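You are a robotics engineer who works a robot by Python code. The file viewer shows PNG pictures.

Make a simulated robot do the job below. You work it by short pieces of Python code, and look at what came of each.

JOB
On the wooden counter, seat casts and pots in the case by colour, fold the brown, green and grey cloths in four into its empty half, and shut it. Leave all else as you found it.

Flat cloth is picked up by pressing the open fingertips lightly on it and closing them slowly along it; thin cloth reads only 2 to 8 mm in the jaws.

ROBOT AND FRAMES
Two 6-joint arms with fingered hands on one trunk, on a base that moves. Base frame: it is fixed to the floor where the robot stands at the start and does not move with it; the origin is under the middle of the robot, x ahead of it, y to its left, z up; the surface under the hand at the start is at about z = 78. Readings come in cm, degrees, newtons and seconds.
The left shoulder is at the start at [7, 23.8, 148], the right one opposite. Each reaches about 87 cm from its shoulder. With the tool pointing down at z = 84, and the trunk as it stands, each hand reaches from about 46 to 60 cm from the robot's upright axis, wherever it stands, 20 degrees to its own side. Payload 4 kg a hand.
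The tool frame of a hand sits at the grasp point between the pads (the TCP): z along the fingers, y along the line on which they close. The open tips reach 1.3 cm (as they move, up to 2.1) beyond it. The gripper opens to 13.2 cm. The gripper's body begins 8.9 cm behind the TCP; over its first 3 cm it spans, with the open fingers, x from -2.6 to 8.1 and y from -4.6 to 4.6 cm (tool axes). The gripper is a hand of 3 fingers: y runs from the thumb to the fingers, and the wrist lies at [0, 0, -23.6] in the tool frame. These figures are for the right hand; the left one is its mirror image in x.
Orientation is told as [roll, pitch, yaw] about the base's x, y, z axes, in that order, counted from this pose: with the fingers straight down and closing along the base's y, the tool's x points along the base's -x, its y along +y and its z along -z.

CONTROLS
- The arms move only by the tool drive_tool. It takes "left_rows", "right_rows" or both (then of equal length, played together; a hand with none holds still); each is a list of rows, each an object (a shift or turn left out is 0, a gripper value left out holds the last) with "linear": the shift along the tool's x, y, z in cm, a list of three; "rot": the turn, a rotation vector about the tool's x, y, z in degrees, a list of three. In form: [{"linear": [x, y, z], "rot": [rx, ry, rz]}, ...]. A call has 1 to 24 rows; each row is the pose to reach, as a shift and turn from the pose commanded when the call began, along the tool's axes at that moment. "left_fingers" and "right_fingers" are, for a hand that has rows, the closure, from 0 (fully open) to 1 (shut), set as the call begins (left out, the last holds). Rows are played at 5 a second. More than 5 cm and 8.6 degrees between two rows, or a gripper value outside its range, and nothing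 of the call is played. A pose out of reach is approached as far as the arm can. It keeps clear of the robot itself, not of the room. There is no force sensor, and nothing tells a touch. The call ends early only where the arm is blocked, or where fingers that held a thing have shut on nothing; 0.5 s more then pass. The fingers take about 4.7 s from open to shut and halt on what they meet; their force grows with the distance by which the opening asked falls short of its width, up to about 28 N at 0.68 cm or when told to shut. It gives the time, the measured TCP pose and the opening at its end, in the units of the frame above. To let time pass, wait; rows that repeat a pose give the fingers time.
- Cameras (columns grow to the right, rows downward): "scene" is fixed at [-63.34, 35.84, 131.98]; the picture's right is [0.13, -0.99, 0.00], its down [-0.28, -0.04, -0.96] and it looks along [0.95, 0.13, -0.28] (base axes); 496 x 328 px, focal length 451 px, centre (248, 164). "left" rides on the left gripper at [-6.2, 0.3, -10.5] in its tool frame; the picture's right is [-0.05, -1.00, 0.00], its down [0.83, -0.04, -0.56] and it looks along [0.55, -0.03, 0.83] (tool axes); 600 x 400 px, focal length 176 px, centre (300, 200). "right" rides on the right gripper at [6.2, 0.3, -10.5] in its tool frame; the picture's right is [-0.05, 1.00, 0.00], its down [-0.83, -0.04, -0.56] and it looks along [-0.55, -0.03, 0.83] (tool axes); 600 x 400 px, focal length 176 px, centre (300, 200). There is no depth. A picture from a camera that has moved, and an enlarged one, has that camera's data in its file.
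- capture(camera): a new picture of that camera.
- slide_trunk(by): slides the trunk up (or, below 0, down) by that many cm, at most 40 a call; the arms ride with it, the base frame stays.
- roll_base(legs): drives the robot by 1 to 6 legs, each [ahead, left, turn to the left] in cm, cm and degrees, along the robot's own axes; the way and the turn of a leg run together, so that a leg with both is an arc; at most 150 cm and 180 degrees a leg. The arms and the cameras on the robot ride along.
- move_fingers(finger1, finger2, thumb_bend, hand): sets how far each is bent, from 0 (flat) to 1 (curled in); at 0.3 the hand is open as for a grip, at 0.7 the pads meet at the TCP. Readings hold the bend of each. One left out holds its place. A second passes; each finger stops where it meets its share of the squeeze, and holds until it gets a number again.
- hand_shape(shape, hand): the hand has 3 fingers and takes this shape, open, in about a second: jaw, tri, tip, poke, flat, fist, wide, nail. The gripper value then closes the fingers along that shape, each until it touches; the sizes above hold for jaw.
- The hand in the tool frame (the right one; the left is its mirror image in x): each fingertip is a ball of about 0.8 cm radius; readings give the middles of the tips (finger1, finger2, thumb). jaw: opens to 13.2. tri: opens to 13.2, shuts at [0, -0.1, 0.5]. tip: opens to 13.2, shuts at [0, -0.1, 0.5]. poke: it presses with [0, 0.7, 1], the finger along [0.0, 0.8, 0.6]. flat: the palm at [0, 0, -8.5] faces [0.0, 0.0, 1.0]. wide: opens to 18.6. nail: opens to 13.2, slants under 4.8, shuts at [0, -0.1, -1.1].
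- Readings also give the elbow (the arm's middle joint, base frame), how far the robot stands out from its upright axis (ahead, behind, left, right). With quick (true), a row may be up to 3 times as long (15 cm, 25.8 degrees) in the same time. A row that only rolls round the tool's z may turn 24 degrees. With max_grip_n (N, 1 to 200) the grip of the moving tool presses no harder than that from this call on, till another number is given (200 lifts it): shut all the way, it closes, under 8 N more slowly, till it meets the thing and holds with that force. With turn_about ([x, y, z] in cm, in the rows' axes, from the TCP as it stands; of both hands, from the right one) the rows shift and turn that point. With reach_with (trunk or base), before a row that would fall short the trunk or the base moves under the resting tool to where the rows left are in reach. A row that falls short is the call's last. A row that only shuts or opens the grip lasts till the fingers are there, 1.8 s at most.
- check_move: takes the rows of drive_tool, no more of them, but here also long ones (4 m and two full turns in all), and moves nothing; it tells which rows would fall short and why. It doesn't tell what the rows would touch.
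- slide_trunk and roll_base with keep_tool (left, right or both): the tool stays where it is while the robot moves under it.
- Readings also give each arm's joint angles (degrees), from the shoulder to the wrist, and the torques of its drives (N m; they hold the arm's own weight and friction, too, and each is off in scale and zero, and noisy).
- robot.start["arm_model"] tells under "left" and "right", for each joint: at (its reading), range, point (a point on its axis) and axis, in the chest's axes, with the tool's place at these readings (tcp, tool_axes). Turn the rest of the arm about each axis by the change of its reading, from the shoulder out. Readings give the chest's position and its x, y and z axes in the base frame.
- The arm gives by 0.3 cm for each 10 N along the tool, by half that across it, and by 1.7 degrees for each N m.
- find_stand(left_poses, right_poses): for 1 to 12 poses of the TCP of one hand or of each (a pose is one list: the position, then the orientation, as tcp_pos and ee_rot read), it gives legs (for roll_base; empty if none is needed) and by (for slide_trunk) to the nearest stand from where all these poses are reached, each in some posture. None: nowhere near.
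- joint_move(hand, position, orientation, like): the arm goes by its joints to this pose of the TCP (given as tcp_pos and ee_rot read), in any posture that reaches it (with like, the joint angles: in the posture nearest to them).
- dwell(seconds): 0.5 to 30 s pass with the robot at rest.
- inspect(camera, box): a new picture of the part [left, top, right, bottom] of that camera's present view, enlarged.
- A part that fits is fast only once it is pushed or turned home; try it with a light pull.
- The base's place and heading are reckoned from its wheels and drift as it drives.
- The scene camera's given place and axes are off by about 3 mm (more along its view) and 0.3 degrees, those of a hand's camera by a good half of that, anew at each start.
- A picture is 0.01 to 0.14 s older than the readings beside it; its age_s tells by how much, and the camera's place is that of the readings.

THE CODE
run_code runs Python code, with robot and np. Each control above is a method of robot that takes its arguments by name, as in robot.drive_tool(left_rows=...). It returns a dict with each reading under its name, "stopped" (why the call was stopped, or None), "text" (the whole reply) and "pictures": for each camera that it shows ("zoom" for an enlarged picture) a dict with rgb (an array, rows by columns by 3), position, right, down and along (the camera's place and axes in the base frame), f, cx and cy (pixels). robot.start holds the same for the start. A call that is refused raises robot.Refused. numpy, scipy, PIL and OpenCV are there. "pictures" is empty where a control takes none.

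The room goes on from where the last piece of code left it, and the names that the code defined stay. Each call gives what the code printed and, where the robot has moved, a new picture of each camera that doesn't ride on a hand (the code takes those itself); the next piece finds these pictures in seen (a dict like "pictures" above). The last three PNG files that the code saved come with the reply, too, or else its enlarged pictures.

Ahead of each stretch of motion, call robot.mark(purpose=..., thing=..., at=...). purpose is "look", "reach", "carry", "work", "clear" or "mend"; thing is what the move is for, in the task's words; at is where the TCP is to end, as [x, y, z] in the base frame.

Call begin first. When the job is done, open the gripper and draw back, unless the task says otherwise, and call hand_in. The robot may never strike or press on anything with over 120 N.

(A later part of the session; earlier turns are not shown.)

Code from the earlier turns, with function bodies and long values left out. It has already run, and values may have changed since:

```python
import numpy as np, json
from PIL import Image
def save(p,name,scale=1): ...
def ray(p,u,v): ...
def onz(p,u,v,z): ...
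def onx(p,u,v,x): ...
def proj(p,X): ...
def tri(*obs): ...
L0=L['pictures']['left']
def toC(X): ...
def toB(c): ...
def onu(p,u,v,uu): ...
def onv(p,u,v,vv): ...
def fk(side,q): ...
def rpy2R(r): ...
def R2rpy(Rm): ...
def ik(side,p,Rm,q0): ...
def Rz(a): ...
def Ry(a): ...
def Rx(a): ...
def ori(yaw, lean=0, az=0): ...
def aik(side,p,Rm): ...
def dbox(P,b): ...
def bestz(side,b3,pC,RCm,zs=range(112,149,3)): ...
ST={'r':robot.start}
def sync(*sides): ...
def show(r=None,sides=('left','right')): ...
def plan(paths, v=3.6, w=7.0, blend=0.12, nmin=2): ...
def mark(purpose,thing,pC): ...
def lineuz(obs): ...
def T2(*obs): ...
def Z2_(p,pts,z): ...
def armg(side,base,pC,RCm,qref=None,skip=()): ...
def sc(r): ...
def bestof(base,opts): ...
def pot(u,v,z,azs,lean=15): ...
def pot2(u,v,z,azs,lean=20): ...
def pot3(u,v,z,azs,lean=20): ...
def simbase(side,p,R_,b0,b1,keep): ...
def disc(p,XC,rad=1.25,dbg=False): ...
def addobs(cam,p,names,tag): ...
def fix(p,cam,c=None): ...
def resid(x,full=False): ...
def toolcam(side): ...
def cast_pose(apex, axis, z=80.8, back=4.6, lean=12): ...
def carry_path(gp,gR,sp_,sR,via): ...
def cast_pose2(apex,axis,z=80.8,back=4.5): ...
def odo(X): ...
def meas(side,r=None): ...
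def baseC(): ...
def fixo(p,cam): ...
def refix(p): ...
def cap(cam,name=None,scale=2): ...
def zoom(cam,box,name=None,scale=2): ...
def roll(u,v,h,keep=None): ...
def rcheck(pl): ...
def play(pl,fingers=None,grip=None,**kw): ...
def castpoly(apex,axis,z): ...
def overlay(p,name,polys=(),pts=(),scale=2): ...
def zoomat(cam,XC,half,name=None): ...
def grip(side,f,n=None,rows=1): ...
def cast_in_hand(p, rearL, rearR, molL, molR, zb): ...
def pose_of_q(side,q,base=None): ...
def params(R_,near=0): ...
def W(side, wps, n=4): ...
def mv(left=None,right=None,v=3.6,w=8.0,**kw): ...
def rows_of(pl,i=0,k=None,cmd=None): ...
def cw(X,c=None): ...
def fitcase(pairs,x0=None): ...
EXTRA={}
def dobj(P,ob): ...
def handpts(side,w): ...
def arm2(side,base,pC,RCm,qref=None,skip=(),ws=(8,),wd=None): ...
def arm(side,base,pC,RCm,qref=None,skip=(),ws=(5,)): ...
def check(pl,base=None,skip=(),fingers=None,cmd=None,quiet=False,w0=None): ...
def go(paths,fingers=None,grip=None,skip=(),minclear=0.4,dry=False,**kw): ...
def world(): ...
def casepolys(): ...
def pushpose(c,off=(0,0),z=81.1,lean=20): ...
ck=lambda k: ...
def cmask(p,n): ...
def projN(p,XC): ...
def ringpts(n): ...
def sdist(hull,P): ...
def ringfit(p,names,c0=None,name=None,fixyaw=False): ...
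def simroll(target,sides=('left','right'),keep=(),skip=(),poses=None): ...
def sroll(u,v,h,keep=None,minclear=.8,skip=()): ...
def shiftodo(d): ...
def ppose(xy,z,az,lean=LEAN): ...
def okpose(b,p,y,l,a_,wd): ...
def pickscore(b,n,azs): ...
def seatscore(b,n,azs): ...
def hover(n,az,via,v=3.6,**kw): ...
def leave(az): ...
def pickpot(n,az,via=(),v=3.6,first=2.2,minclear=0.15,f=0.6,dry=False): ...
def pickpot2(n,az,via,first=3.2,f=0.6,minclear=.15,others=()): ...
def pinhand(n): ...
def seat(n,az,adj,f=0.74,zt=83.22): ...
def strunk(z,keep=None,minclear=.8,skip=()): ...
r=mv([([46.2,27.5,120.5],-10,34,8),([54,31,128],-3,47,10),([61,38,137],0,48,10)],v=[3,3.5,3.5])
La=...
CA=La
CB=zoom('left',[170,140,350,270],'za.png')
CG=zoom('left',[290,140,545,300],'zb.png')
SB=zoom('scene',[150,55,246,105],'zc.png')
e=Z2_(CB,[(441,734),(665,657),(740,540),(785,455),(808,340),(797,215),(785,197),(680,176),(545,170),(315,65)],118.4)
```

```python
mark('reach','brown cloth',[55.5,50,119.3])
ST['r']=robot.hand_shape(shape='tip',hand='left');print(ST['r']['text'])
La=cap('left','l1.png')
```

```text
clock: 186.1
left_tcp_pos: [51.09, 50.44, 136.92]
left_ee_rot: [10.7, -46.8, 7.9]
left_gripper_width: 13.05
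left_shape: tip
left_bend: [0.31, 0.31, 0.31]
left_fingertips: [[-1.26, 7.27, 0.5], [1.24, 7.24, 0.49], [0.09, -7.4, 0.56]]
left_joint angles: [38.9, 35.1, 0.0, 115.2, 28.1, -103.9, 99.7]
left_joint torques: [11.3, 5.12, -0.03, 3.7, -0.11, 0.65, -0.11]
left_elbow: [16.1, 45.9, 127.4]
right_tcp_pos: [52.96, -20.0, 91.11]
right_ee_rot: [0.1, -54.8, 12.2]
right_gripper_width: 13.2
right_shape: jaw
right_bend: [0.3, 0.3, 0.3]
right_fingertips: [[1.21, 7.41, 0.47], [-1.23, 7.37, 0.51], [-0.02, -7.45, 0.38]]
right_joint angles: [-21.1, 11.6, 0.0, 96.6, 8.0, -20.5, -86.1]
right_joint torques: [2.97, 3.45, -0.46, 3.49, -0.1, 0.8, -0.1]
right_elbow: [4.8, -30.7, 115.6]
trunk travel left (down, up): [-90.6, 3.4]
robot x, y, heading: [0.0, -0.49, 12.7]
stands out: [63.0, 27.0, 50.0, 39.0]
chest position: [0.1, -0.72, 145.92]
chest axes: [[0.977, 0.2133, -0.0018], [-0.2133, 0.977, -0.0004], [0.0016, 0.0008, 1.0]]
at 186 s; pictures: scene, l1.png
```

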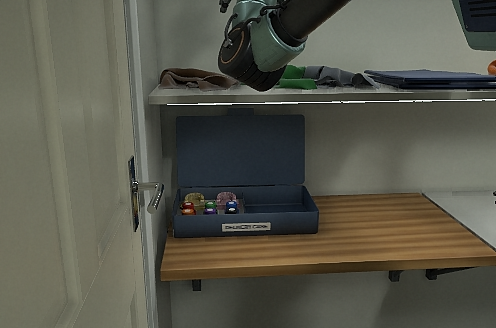

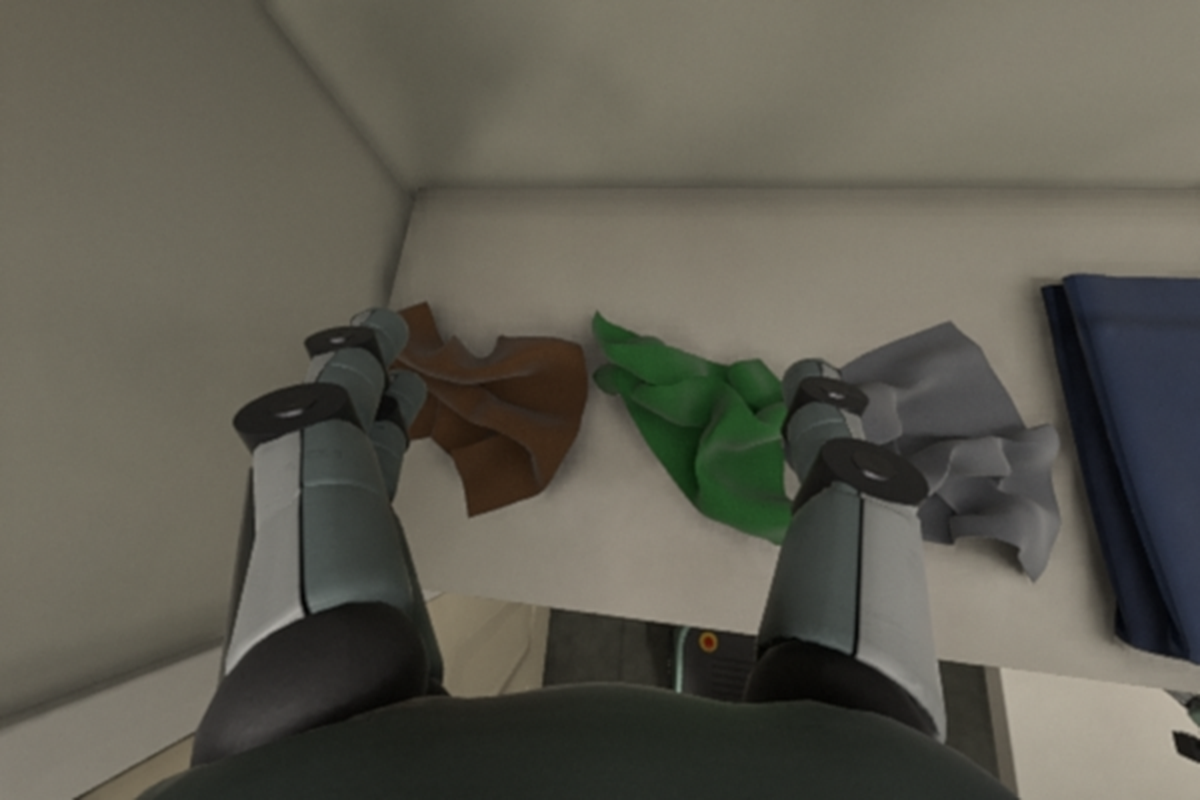

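```python
CB2=zoom('left',[170,140,350,270],'za.png');CG2=zoom('left',[280,140,460,285],'zb.png');CY2=zoom('left',[390,145,560,300],'zc.png')
```

```text
at 186 s; pictures: za.png, zb.png, zc.png
```

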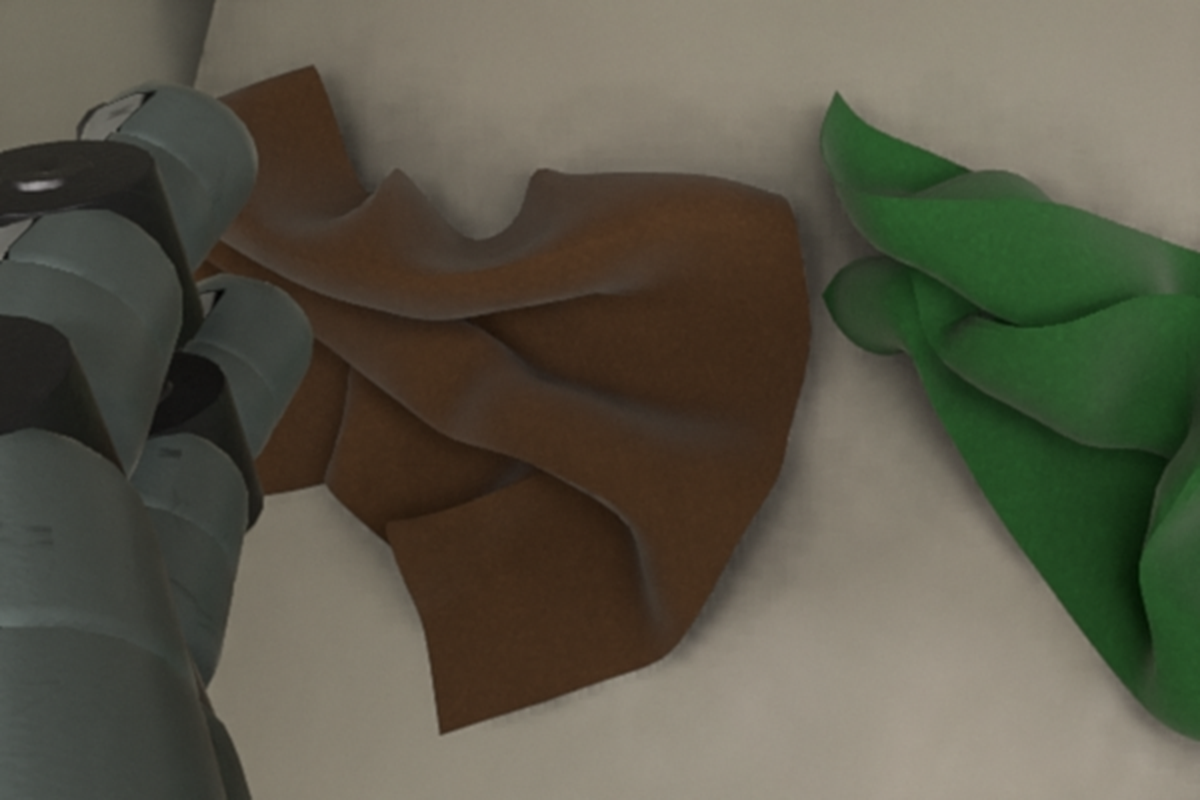

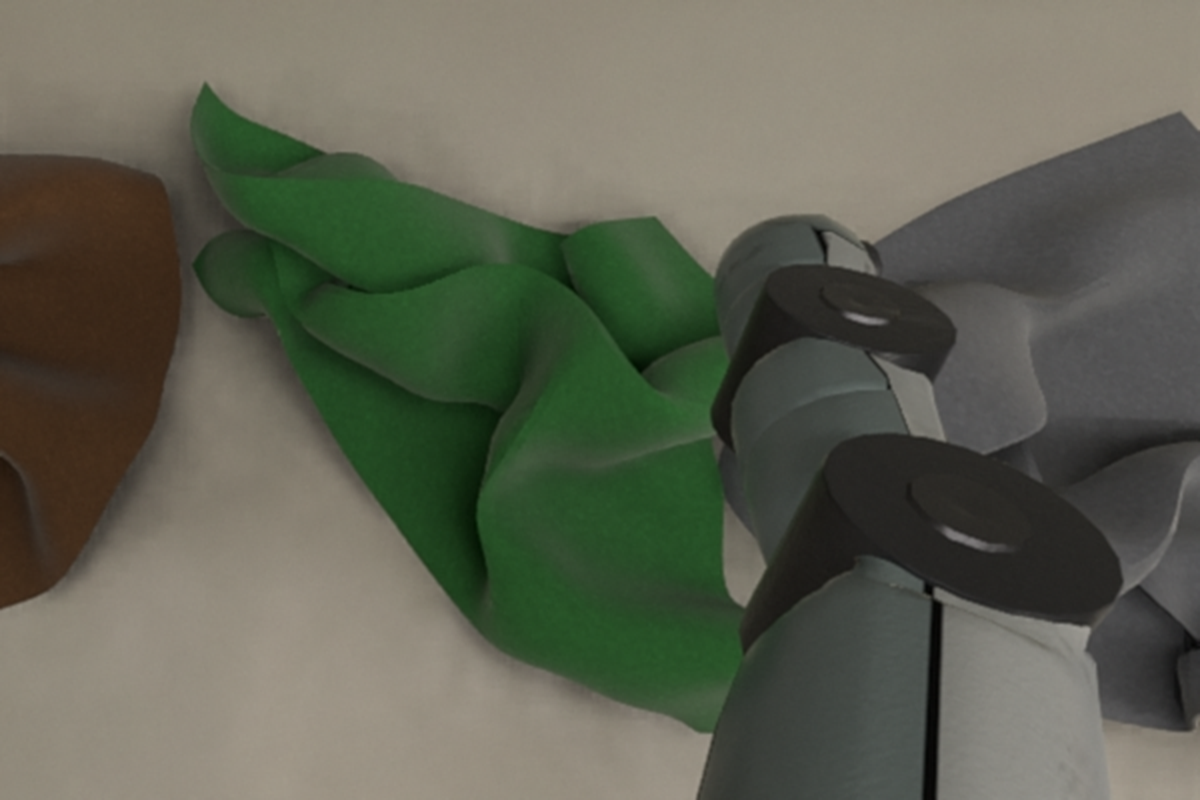

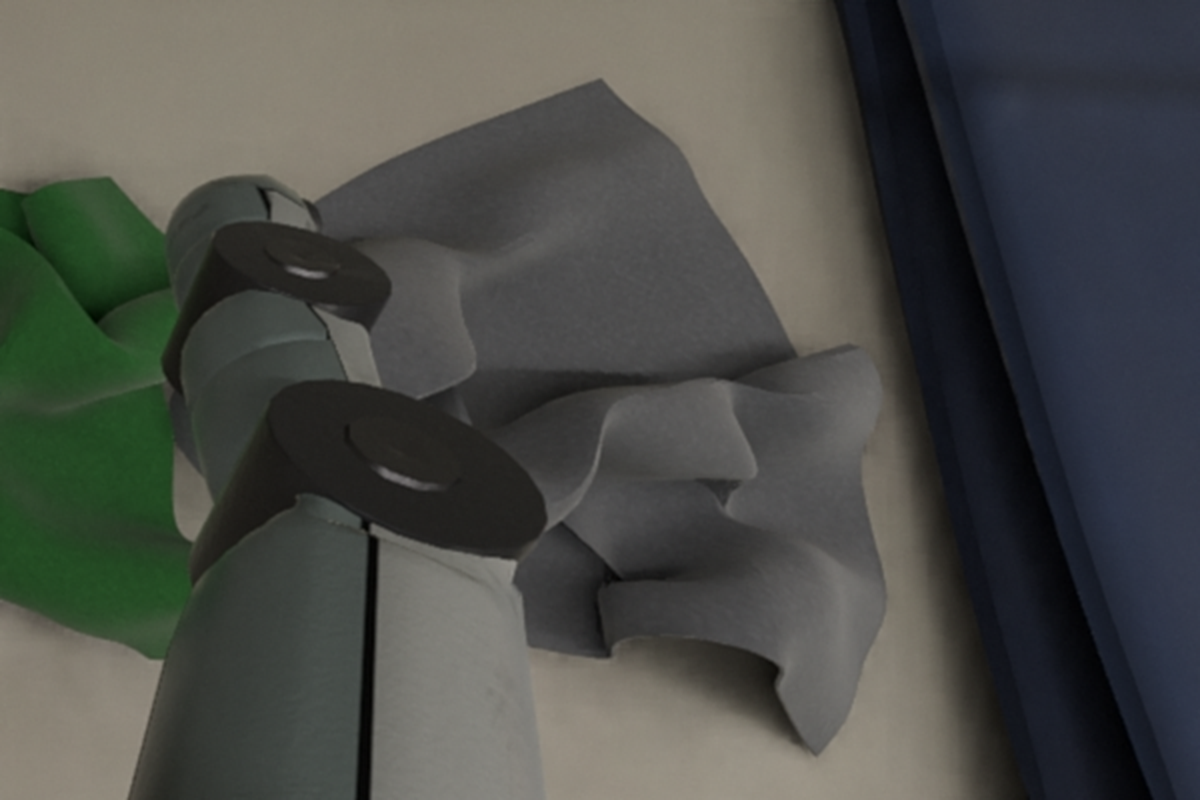

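```python
EXTRA.pop('cloths');EXTRA['cloths2']=([53,-5,118],[78,40,123.5])
gA=np.array([57.55,49.5,119.3])
r=mv([([58,47,127],-55,14,20),(gA+[0,0,3.2],-66,0,0)],fingers={'left':0.74})
if r:
    print(r['left_fingertips']);La=cap('left','l1.png');t_,Rm=meas('left')
    tips=[t_+Rm@np.array(x) for x in r['left_fingertips']]
    Lz=zoomat('left',[57.5,49.5,118.5],7);overlay(Lz,'l2.png',[],[[x[0],x[1],118.2] for x in tips]+[[53.75,50.66,118.05]]);zoom('scene',[150,40,260,110],'za.png')
```

```text
left 12 rows; [('cloths2', 2.56, 'th0', 8)] margin (-5.4, 11, array([  52.,   34.,    0.,   69.,   24., -120.,   12.])) dq 10 end [  54.   34.    0.   64.   22. -120.    8.]
NOT RUN: left hand would fall short: row 8, 9, 10, 11, 12 (row 8: joint 5 at its end (1 is at the shoulder); short by 1.4 cm and 8.0 degrees; another posture of the arm reaches the last pose; with reach_with the robot looks for a place from which the rows are in reach)
at 186 s; pictures: scene
```

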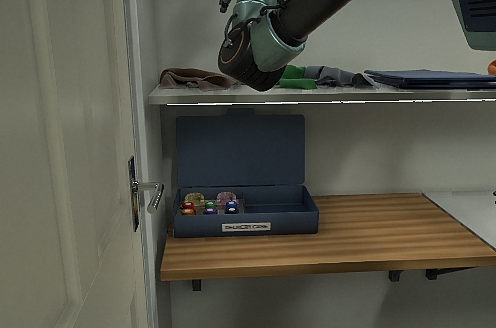

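```python
b=baseC()
for z in (146,149):
    for l,a_ in ((0,0),(10,-66),(10,114),(4,24),(8,24)):
        print(z,l,a_,[(lambda r:(r[1],r[0][5],r[2]) if r else None)(arm('left',(b[0],b[1],b[2],z),gA+[0,0,dz],ori(-66,l,a_),skip=('shelf','led','cloths2'))) for dz in (0,3)])
```

```text
146 0 0 [(-1.6, np.float64(-117.0), 9.5), (-4.9, np.float64(-120.0), 9.5)]
146 10 -66 [(1.6, np.float64(-113.0), 5.75), (-1.9, np.float64(-117.0), 5.75)]
146 10 114 [(-3.4, np.float64(-118.0), 10.61), (-6.7, np.float64(-122.0), 10.61)]
146 4 24 [(0.3, np.float64(-115.0), 10.07), (-3.2, np.float64(-118.0), 10.07)]
146 8 24 [(2.7, np.float64(-112.0), 10.23), (-1.0, np.float64(-116.0), 10.23)]
149 0 0 [(2.1, np.float64(-113.0), 9.5), (-1.6, np.float64(-117.0), 9.5)]
149 10 -66 [(5.2, np.float64(-110.0), 5.75), (1.6, np.float64(-113.0), 5.75)]
149 10 114 [(0.1, np.float64(-115.0), 10.61), (-3.4, np.float64(-118.0), 10.61)]
149 4 24 [(4.0, np.float64(-111.0), 10.07), (0.3, np.float64(-115.0), 10.07)]
149 8 24 [(6.4, np.float64(-109.0), 10.23), (2.7, np.float64(-112.0), 10.23)]
at 186 s; pictures: none, as the robot has not moved
```

```python
r=strunk(149)
if r: r=mv([([58,47,127],-55,20,20),(gA+[0,0,3.0],-66,7,24)],fingers={'left':0.74})
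if r:
    print(r['left_fingertips']);La=cap('left','l1.png');t_,Rm=meas('left')
    tips=[t_+Rm@np.array(x) for x in r['left_fingertips']]
    Lz=zoomat('left',[57.5,49.5,118.5],7);overlay(Lz,'l2.png',[],[[x[0],x[1],118.2] for x in tips]+[[53.75,50.66,118.05]]);zoom('scene',[150,40,260,110],'za.png')
```

```text
base move left [('cloths2', 11.41, 'th0', np.float64(0.0)), ('lwall', 15.49, 'elbow', np.float64(0.0)), ('shelf', 16.91, 'th0', np.float64(0.0))] margin 11.8 end [ 61.    38.   140.08]
base move right [('table', 10.52, 'f0', np.float64(0.0)), ('counter', 11.14, 'f0', np.float64(0.0)), ('bracket', 15.18, 'f0', np.float64(1.0))] margin 34.4 end [ 47.76 -31.17  94.15]
t 187.1 stopped None base [  0.3  -1.   -0.1 149.1]
  left [ 61.12  38.04 139.96] z [ 0.73  0.13 -0.67] y [-0.06  0.99  0.13] w 13.18 q [38.8, 35.0, 0.0, 115.1, 28.0, -103.8, 99.7] err [0. 0. 0.]
  right [ 47.79 -31.2   94.18] z [ 0.82 -0.   -0.58] y [0. 1. 0.] w 13.2 q [-21.0, 11.7, 0.0, 96.4, 8.1, -20.4, -86.2] err [0. 0. 0.]
left 12 rows; [('shelf', 2.38, 'th0', 12), ('cloths2', 2.53, 'th0', 8)] margin (2.1, 12, array([  43.,   36.,    0.,   74.,   28., -113.,   13.])) dq 10 end [  43.   36.    0.   74.   28. -113.   13.]
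t 190.6 stopped None base [  0.3  -0.9  -0.1 149.1]
  left [ 57.58  49.46 122.43] z [ 0.11  0.05 -0.99] y [0.91 0.4  0.13] w 3.42 q [42.9, 36.4, 0.0, 75.2, 28.5, -113.4, 12.8] err [ 0.03 -0.04  0.13]
[[-1.16, 2.51, 0.54], [1.26, 2.5, 0.41], [0.01, -2.64, 0.39]]
at 191 s; pictures: scene, l1.png, l2.png, za.png
```

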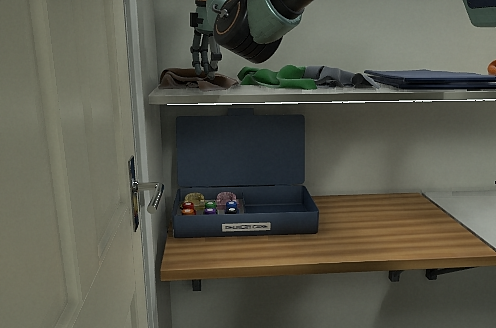

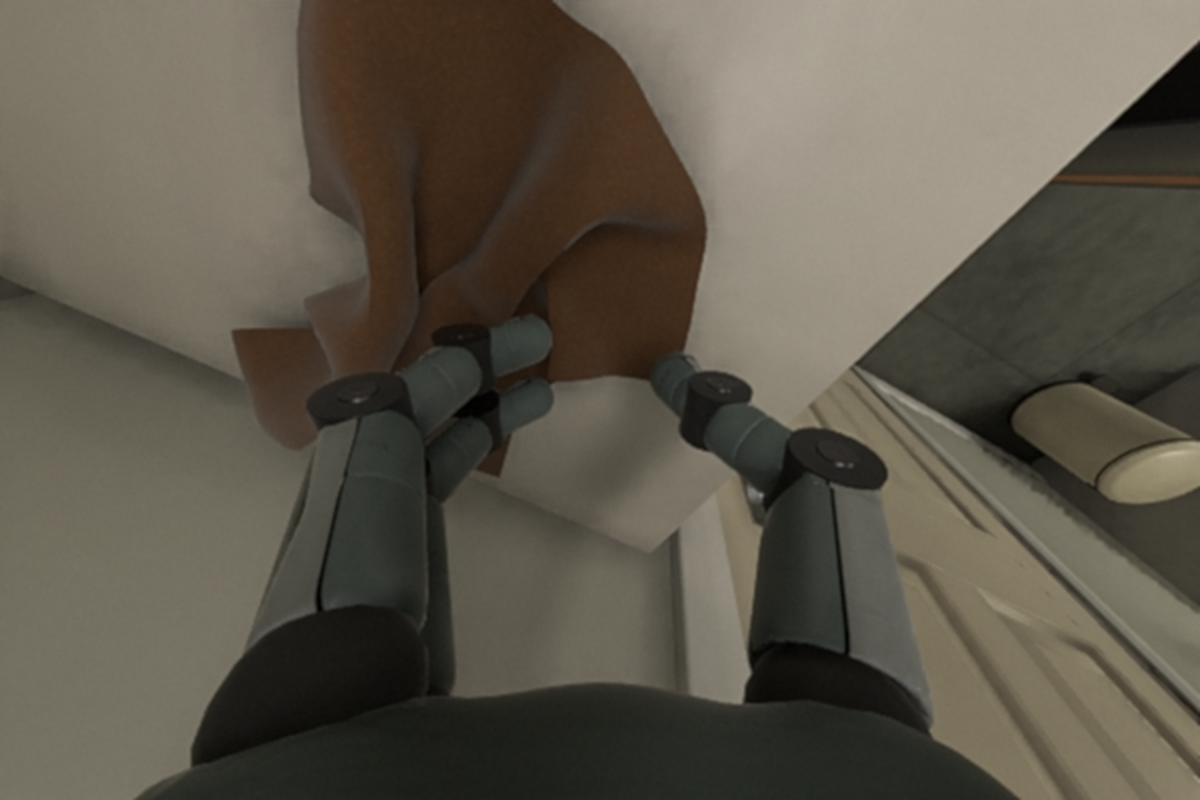

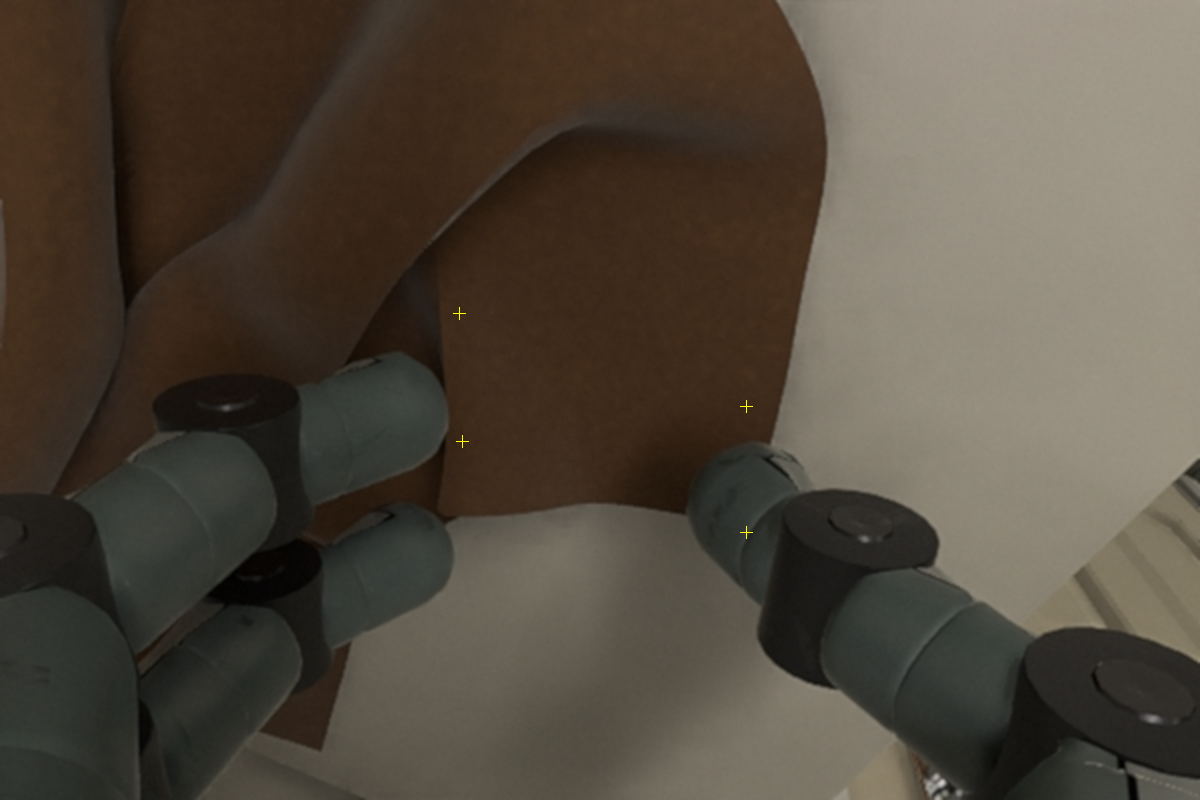

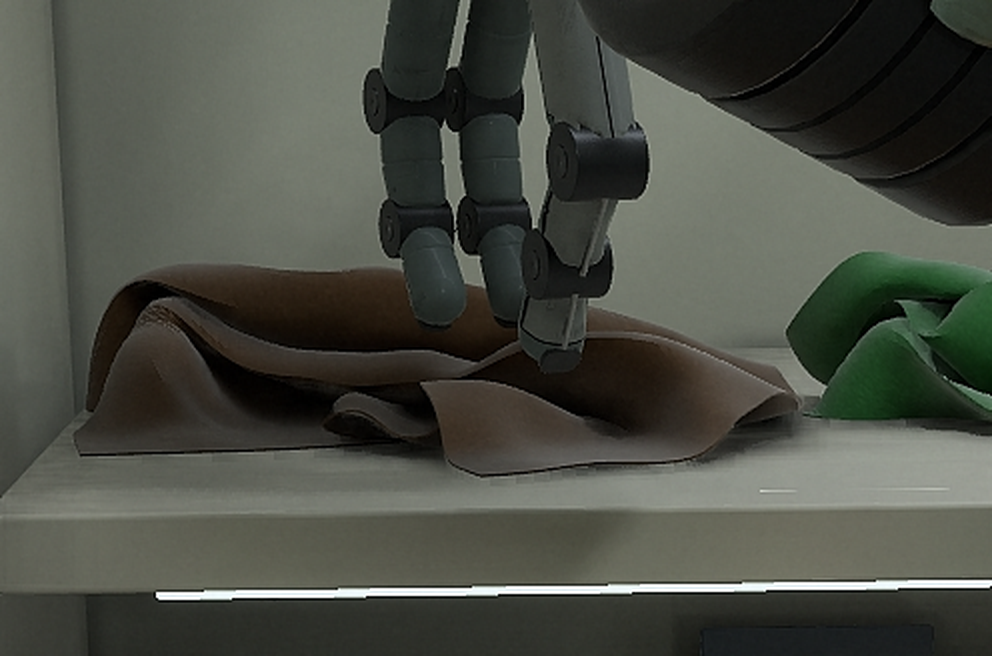

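```python
mark('work','brown cloth',gA)
g=gA+[-.35,-.2,0]
tq0=np.array(ST['r']['left_joint torques'])
r=mv([(g+[0,0,1.0],-66,4,24),(g+[0,0,-.05],-66,3,24)],v=[1.2,.6],skip=('shelf','led'),blend=.1)
print(np.array(r['left_joint torques'])-tq0,r['left_fingertips'])
zoom('scene',[170,55,246,105],'za.png');zoomat('left',g-[0,0,1],6,'l1.png')
```

```text
left 5 rows; [] margin (2.1, 1, array([  43.,   36.,    0.,   74.,   28., -113.,   12.])) dq 2 end [  43.   35.    0.   69.   26. -112.   11.]
t 191.9 stopped None base [  0.2  -1.   -0.1 149.1]
  left [ 57.2   49.22 119.58] z [ 0.05  0.03 -1.  ] y [0.91 0.4  0.06] w 3.45 q [43.0, 34.6, 0.0, 70.1, 26.6, -112.7, 11.0] err [ 0.   -0.08  0.33]
[-1.79 -1.07  0.23 -0.88  0.18  0.21  0.02] [[-1.16, 2.51, 0.54], [1.26, 2.5, 0.41], [-0.06, -2.51, 0.39]]
at 192 s; pictures: scene, za.png, l1.png
```

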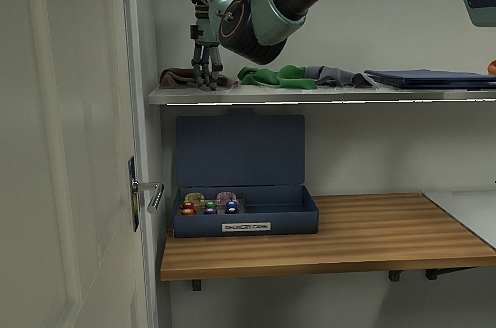

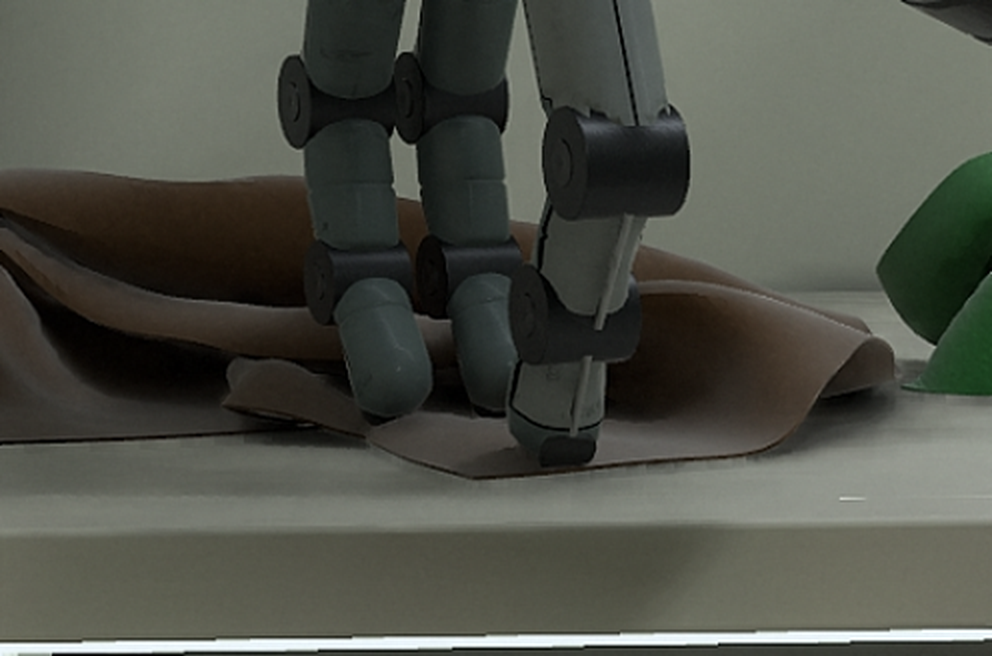

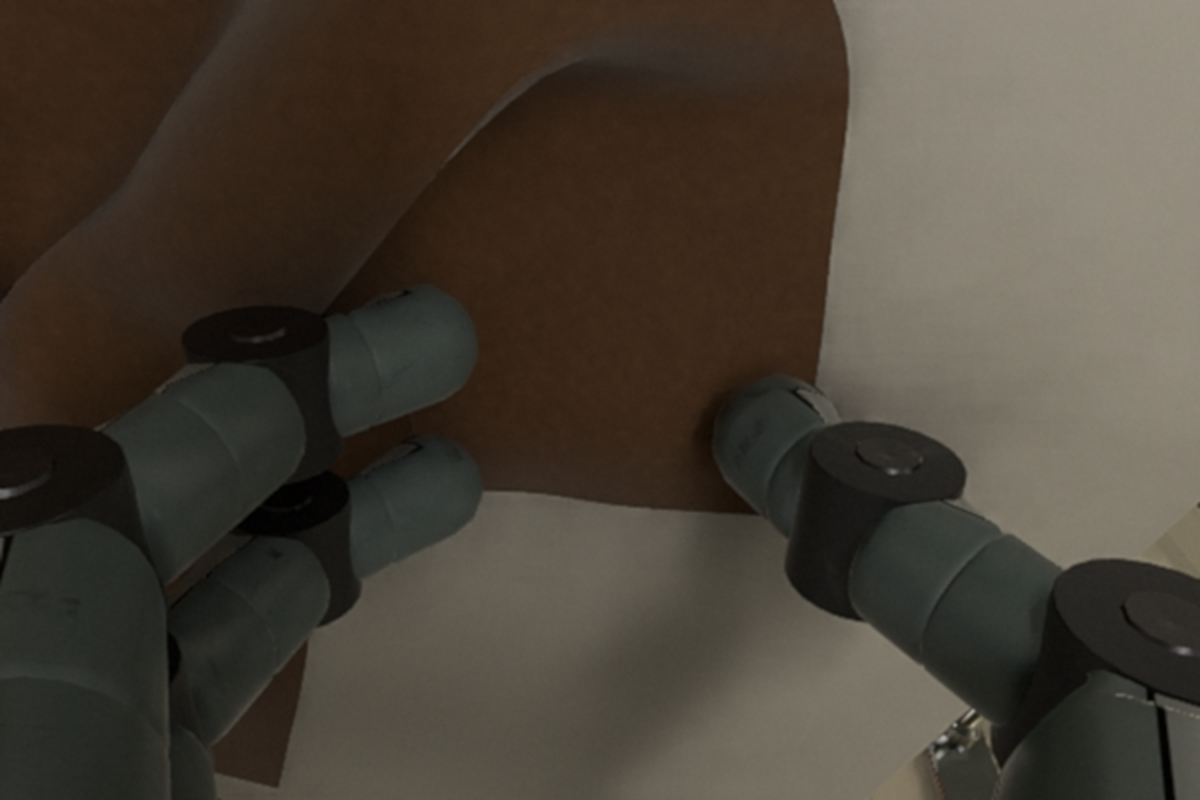

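```python
r=grip('left',1,25,rows=1);print(r['text'][:420])
zoom('scene',[170,55,246,105],'za.png');zoomat('left',g-[0,0,1],6,'l1.png')
```

```text
t 194.5 left w 0.0 tips [[-1.17, 0.33, 0.61], [1.25, 0.43, 0.44], [0.0, -0.77, 0.36]] pos [ 57.27  49.19 119.54]
clock: 194.5
left_tcp_pos: [45.01, 60.51, 119.54]
left_ee_rot: [3.4, 0.2, -53.9]
left_gripper_width: 0.0
left_shape: tip
left_bend: [0.72, 0.72, 0.7]
left_fingertips: [[-1.17, 0.33, 0.61], [1.25, 0.43, 0.44], [0.0, -0.77, 0.36]]
left_joint angles: [43.0, 34.6, 0.0, 70.2, 26.6, -112.6, 11.1]
left_joint torques: [11.17, 5.96, -0.08, 4.76, 0.05, -0.02, -0.02]
left_elbow: [17.5, 46.0, 131.8]
right_tcp_pos: [52.95, -20.06
at 195 s; pictures: scene, za.png, l1.png
```

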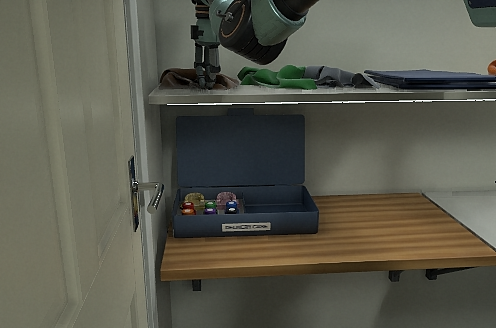

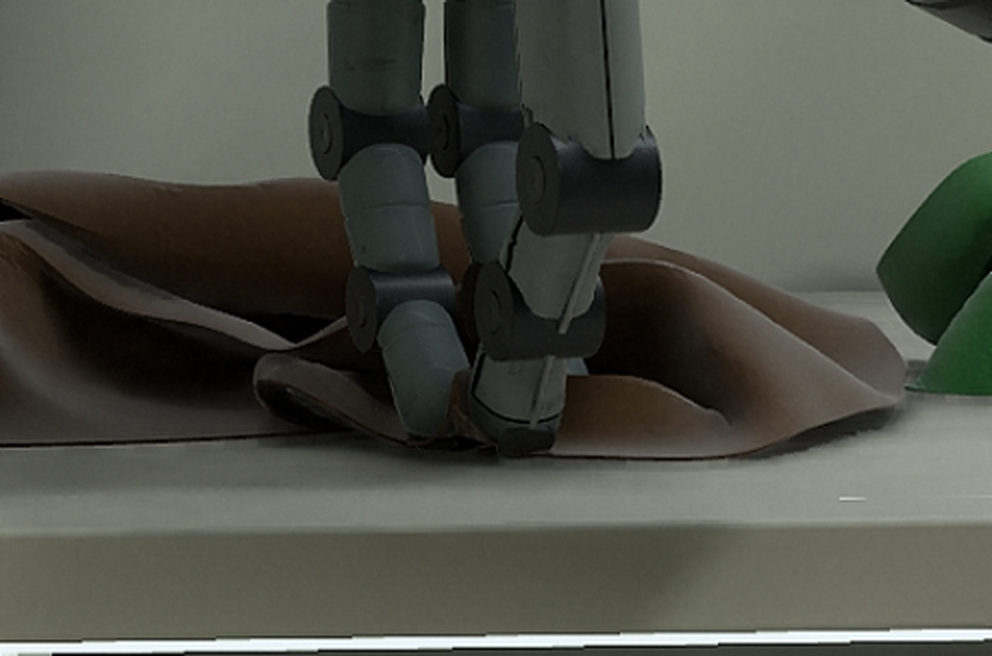

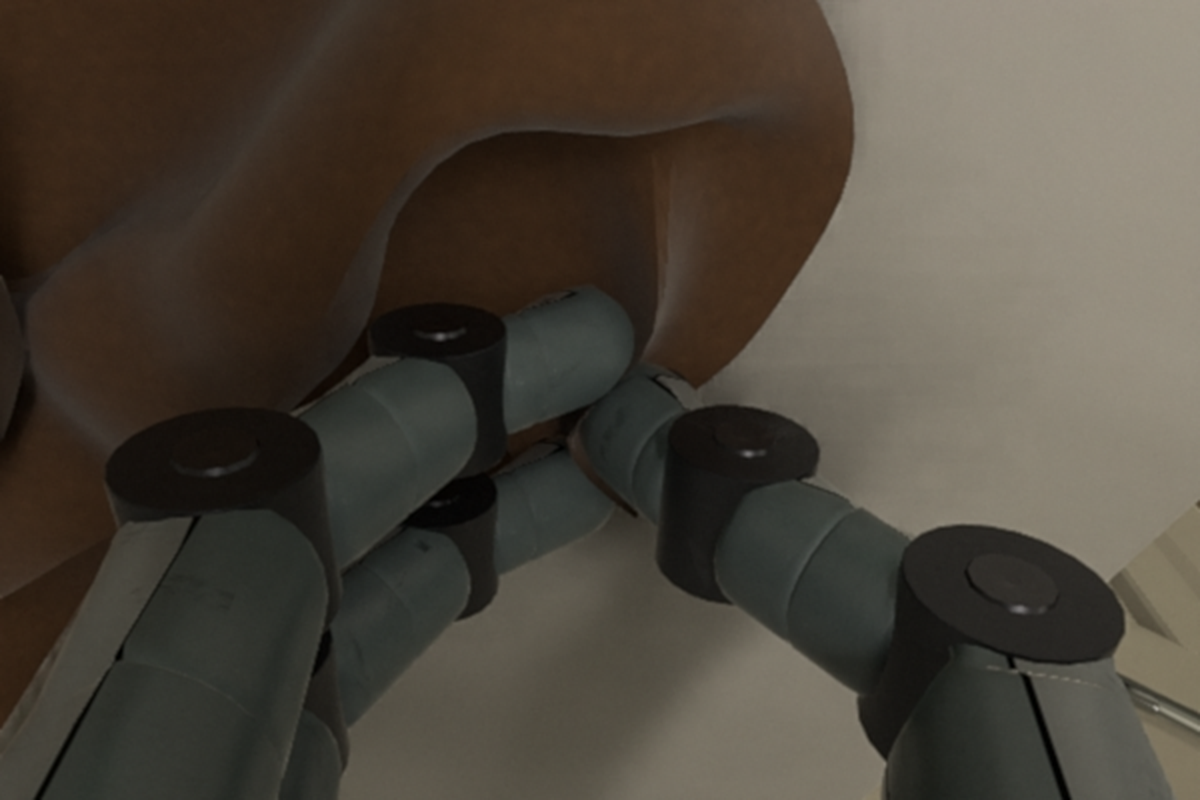

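```python
mark('carry','brown cloth',[44,12,108])
r=mv([(g+[-.3,-.1,3],-66,8,24),([55,47,133],-66,30,40)],v=[1.5,3],skip=(('shelf','f0'),('shelf','th0'),('shelf','f1'),('shelf','th1'),'led'))
print(r['left_fingertips']);zoom('scene',[140,0,300,110],'za.png');cap('left','l1.png')
```

```text
left 7 rows; [] margin (-2.2, 7, array([  36.,   41.,    0.,  107.,   24., -117.,   23.])) dq 8 end [  36.   41.    0.  107.   24. -117.   23.]
NOT RUN: left hand would fall short: row 6, 7 (row 6: joint 5 at its end (1 is at the shoulder); short by 2.1 cm and 4.0 degrees; another posture of the arm reaches the last pose; with reach_with the robot looks for a place from which the rows are in reach)
Traceback (most recent call last):
  File "code88", line 4, in <module>
    print(r['left_fingertips']);zoom('scene',[140,0,300,110],'za.png');cap('left','l1.png')
          ~^^^^^^^^^^^^^^^^^^^
TypeError: 'NoneType' object is not subscriptable
at 195 s; pictures: scene
```

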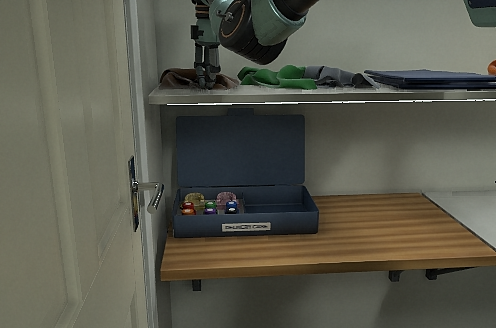

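```python
r=mv([(g+[-.3,-.1,3],-66,9,24),([56,46,132],-66,37,35)],v=[1.5,3],skip=(('shelf','f0'),('shelf','th0'),('shelf','f1'),('shelf','th1'),'led'))
if r: print(r['left_fingertips']);zoom('scene',[140,0,300,110],'za.png');cap('left','l1.png')
```

```text
left 7 rows; [] margin (2.8, 2, array([  42.,   36.,    0.,   74.,   28., -112.,   13.])) dq 10 end [  30.   42.    0.  112.   23. -109.   28.]
t 197.0 stopped None base [  0.2  -0.9  -0.1 149.1]
  left [ 55.9   45.95 132.11] z [ 0.5   0.34 -0.8 ] y [0.75 0.29 0.59] w 0.0 q [29.2, 42.8, 0.0, 113.6, 24.0, -109.0, 28.4] err [-0.1  -0.05  0.11]
[[-1.22, 0.19, 0.63], [1.24, 0.31, 0.49], [0.0, -0.77, 0.36]]
at 197 s; pictures: scene, za.png, l1.png
```

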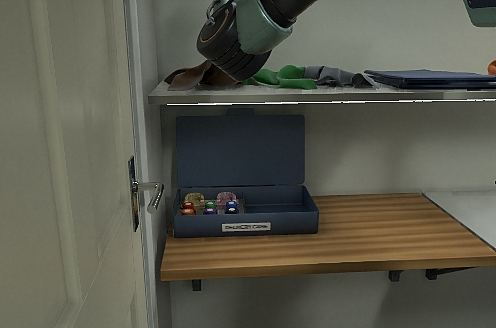

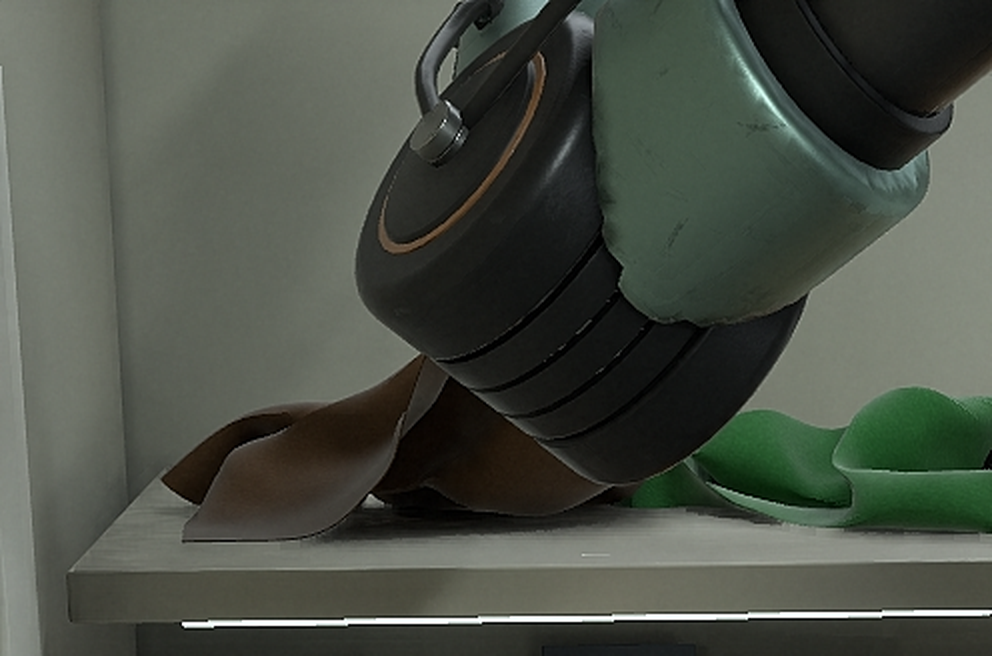

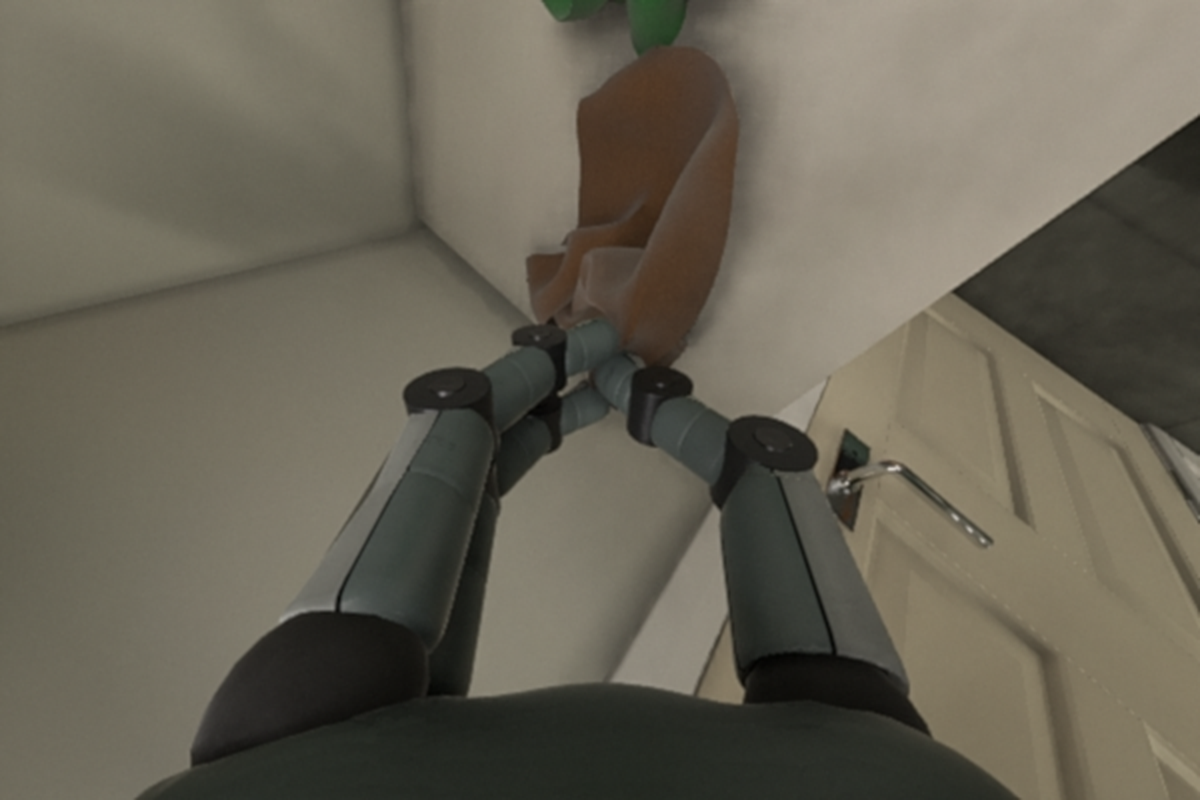

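```python
r=mv([([53,44,147],-66,62,30)],dry=True)
b=baseC()
for bu in (-10,-14):
  for p,y,l,a_ in [([41+bu+12,46,132],-66,37,35),([36,40,134],-70,42,20),([35,25,130],-80,45,-20),([36,5,124],-90,48,-55)]:
    print(bu,p,arm('left',(bu,-1,0,149),p,ori(y,l,a_),ws=(0,)))
```

```text
left 6 rows; [] margin (6.3, 1, array([  29.,   43.,    0.,  114.,   24., -109.,   29.])) dq 4 end [  32.   57.    0.  132.   26. -104.   41.]
-10 [43, 46, 132] (array([  24.,   50.,    0.,  118.,   31., -107.,   35.]), 7.5, 9.3, ('lwall', 'elbow'))
-10 [36, 40, 134] None
-10 [35, 25, 130] None
-10 [36, 5, 124] (array([   6.,  -15.,    0.,  133.,   25., -109.,   13.]), -12.1, 11.54, ('shelf', 'f0'))
-14 [39, 46, 132] (array([  24.,   50.,    0.,  118.,   31., -107.,   35.]), 7.5, 9.3, ('lwall', 'elbow'))
-14 [36, 40, 134] (array([ 14.,  70.,   0., 133.,  48., -92.,  56.]), 11.1, 3.81, ('lwall', 'elbow'))
-14 [35, 25, 130] (array([  8.,  53.,   0., 139.,  52., -81.,  52.]), 4.9, 8.32, ('lwall', 'elbow'))
-14 [36, 5, 124] (array([  12.,  -11.,    0.,  125.,   28., -105.,   15.]), -5.3, 11.54, ('shelf', 'f0'))
at 197 s; pictures: scene
```

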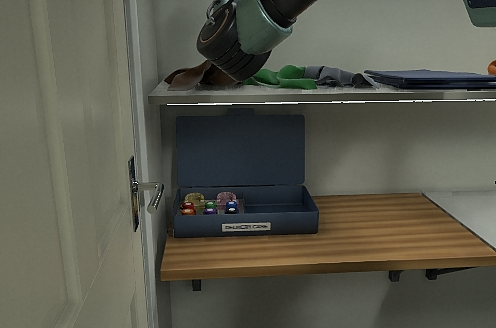

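```python
for z in (0,20,60): print(z,Z2_(L0,[(920,505),(1075,598),(945,690),(650,535)],z))
im=Image.fromarray(L0['rgb'].astype(np.uint8)).crop((280,180,600,400)).resize((1280,880),Image.LANCZOS);im.point(lambda x:min(255,int(x*1.8))).save('za.png')
```

```text
0 [[-108.67  -86.72    0.  ]
 [-212.39 -204.64    0.  ]
 [-356.52 -182.5     0.  ]
 [-110.54   38.61    0.  ]]
20 [[ -80.39  -63.93   20.  ]
 [-165.08 -160.22   20.  ]
 [-282.77 -142.14   20.  ]
 [ -81.92   38.41   20.  ]]
60 [[ -23.84  -18.35   60.  ]
 [ -70.48  -71.37   60.  ]
 [-135.28  -61.42   60.  ]
 [ -24.68   38.01   60.  ]]
at 197 s; pictures: za.png
```

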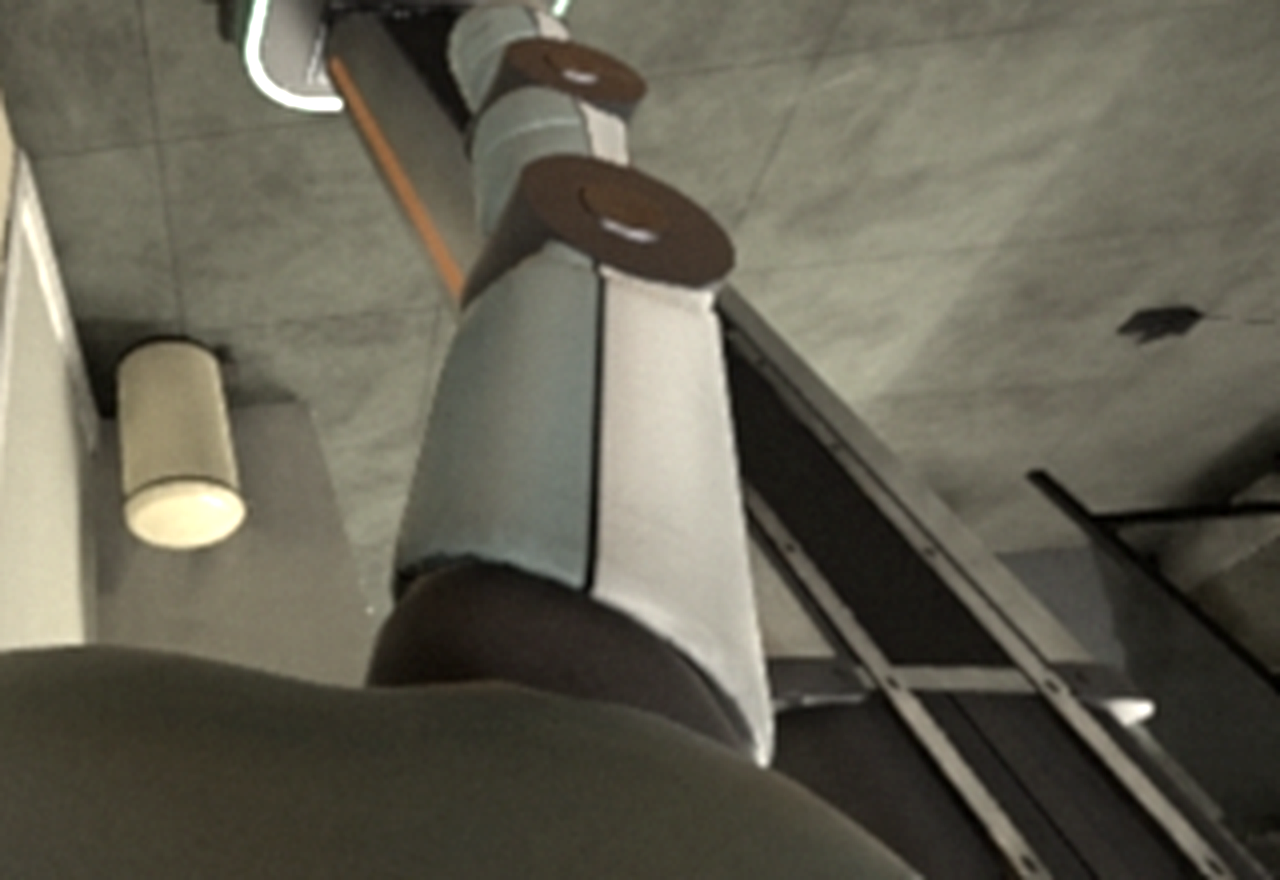

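```python
r=mv([([54,45,148],-66,62,30)])
if r: r=sroll(-14,-1,0)
if r:
    r=mv([([37,30,142],-80,58,0),([37,7,126],-90,52,-62)],v=3.4,right=None)
if r:
    print(r['left_fingertips']);Sa=zoom('scene',[280,30,470,230],'za.png');cap('left','l1.png');cap('right','r1.png')
```

```text
left 6 rows; [] margin (6.4, 1, array([  30.,   43.,    0.,  114.,   24., -109.,   28.])) dq 4 end [  35.   56.    0.  129.   26. -104.   37.]
t 198.7 stopped None base [  0.2  -0.9  -0.1 149.1]
  left [ 53.85  44.86 148.09] z [ 0.77  0.44 -0.47] y [0.45 0.15 0.88] w 0.0 q [34.9, 55.8, 0.0, 129.9, 26.5, -104.6, 38.2] err [-0.15 -0.14  0.09]
base move left [('lwall', 7.54, 'elbow', np.float64(0.0)), ('cloths2', 22.86, 'th1', np.float64(0.0)), ('handle', 25.42, 'elbow', np.float64(0.0))] margin 11.1 end [ 39.69  45.03 148.  ]
base move right [('table', 13.62, 'f0', np.float64(0.0)), ('counter', 14.22, 'f0', np.float64(0.0)), ('bracket', 15.15, 'f0', np.float64(0.0))] margin 34.4 end [ 33.6  -31.18  94.18]
t 200.9 stopped None base [-14.2  -0.9   0.  149.1]
  left [ 39.32  45.06 148.13] z [ 0.77  0.44 -0.47] y [0.45 0.15 0.88] w 0.0 q [34.8, 55.7, 0.0, 129.8, 26.4, -104.6, 38.1] err [0. 0. 0.]
  right [ 33.45 -31.01  94.31] z [ 0.82 -0.   -0.58] y [0. 1. 0.] w 13.2 q [-21.0, 11.7, 0.0, 96.5, 8.1, -20.5, -86.2] err [0. 0. 0.]
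left 15 rows; [] margin (1.7, 6, array([ 25.,  51.,   0., 142.,  43., -95.,  49.])) dq 10 end [  17.    2.    0.  121.   47. -101.   25.]
t 205.7 stopped None base [-13.9  -1.    0.  149.1]
  left [ 37.29   6.94 125.88] z [ 0.37 -0.7  -0.62] y [0.92 0.16 0.37] w 0.0 q [16.7, 2.0, 0.0, 120.9, 47.3, -101.2, 25.3] err [ 0.29 -0.06 -0.12]
[[-1.16, 0.18, 0.52], [1.2, 0.27, 0.53], [0.0, -0.63, 0.41]]
at 208 s; pictures: scene, za.png, l1.png, r1.png
```

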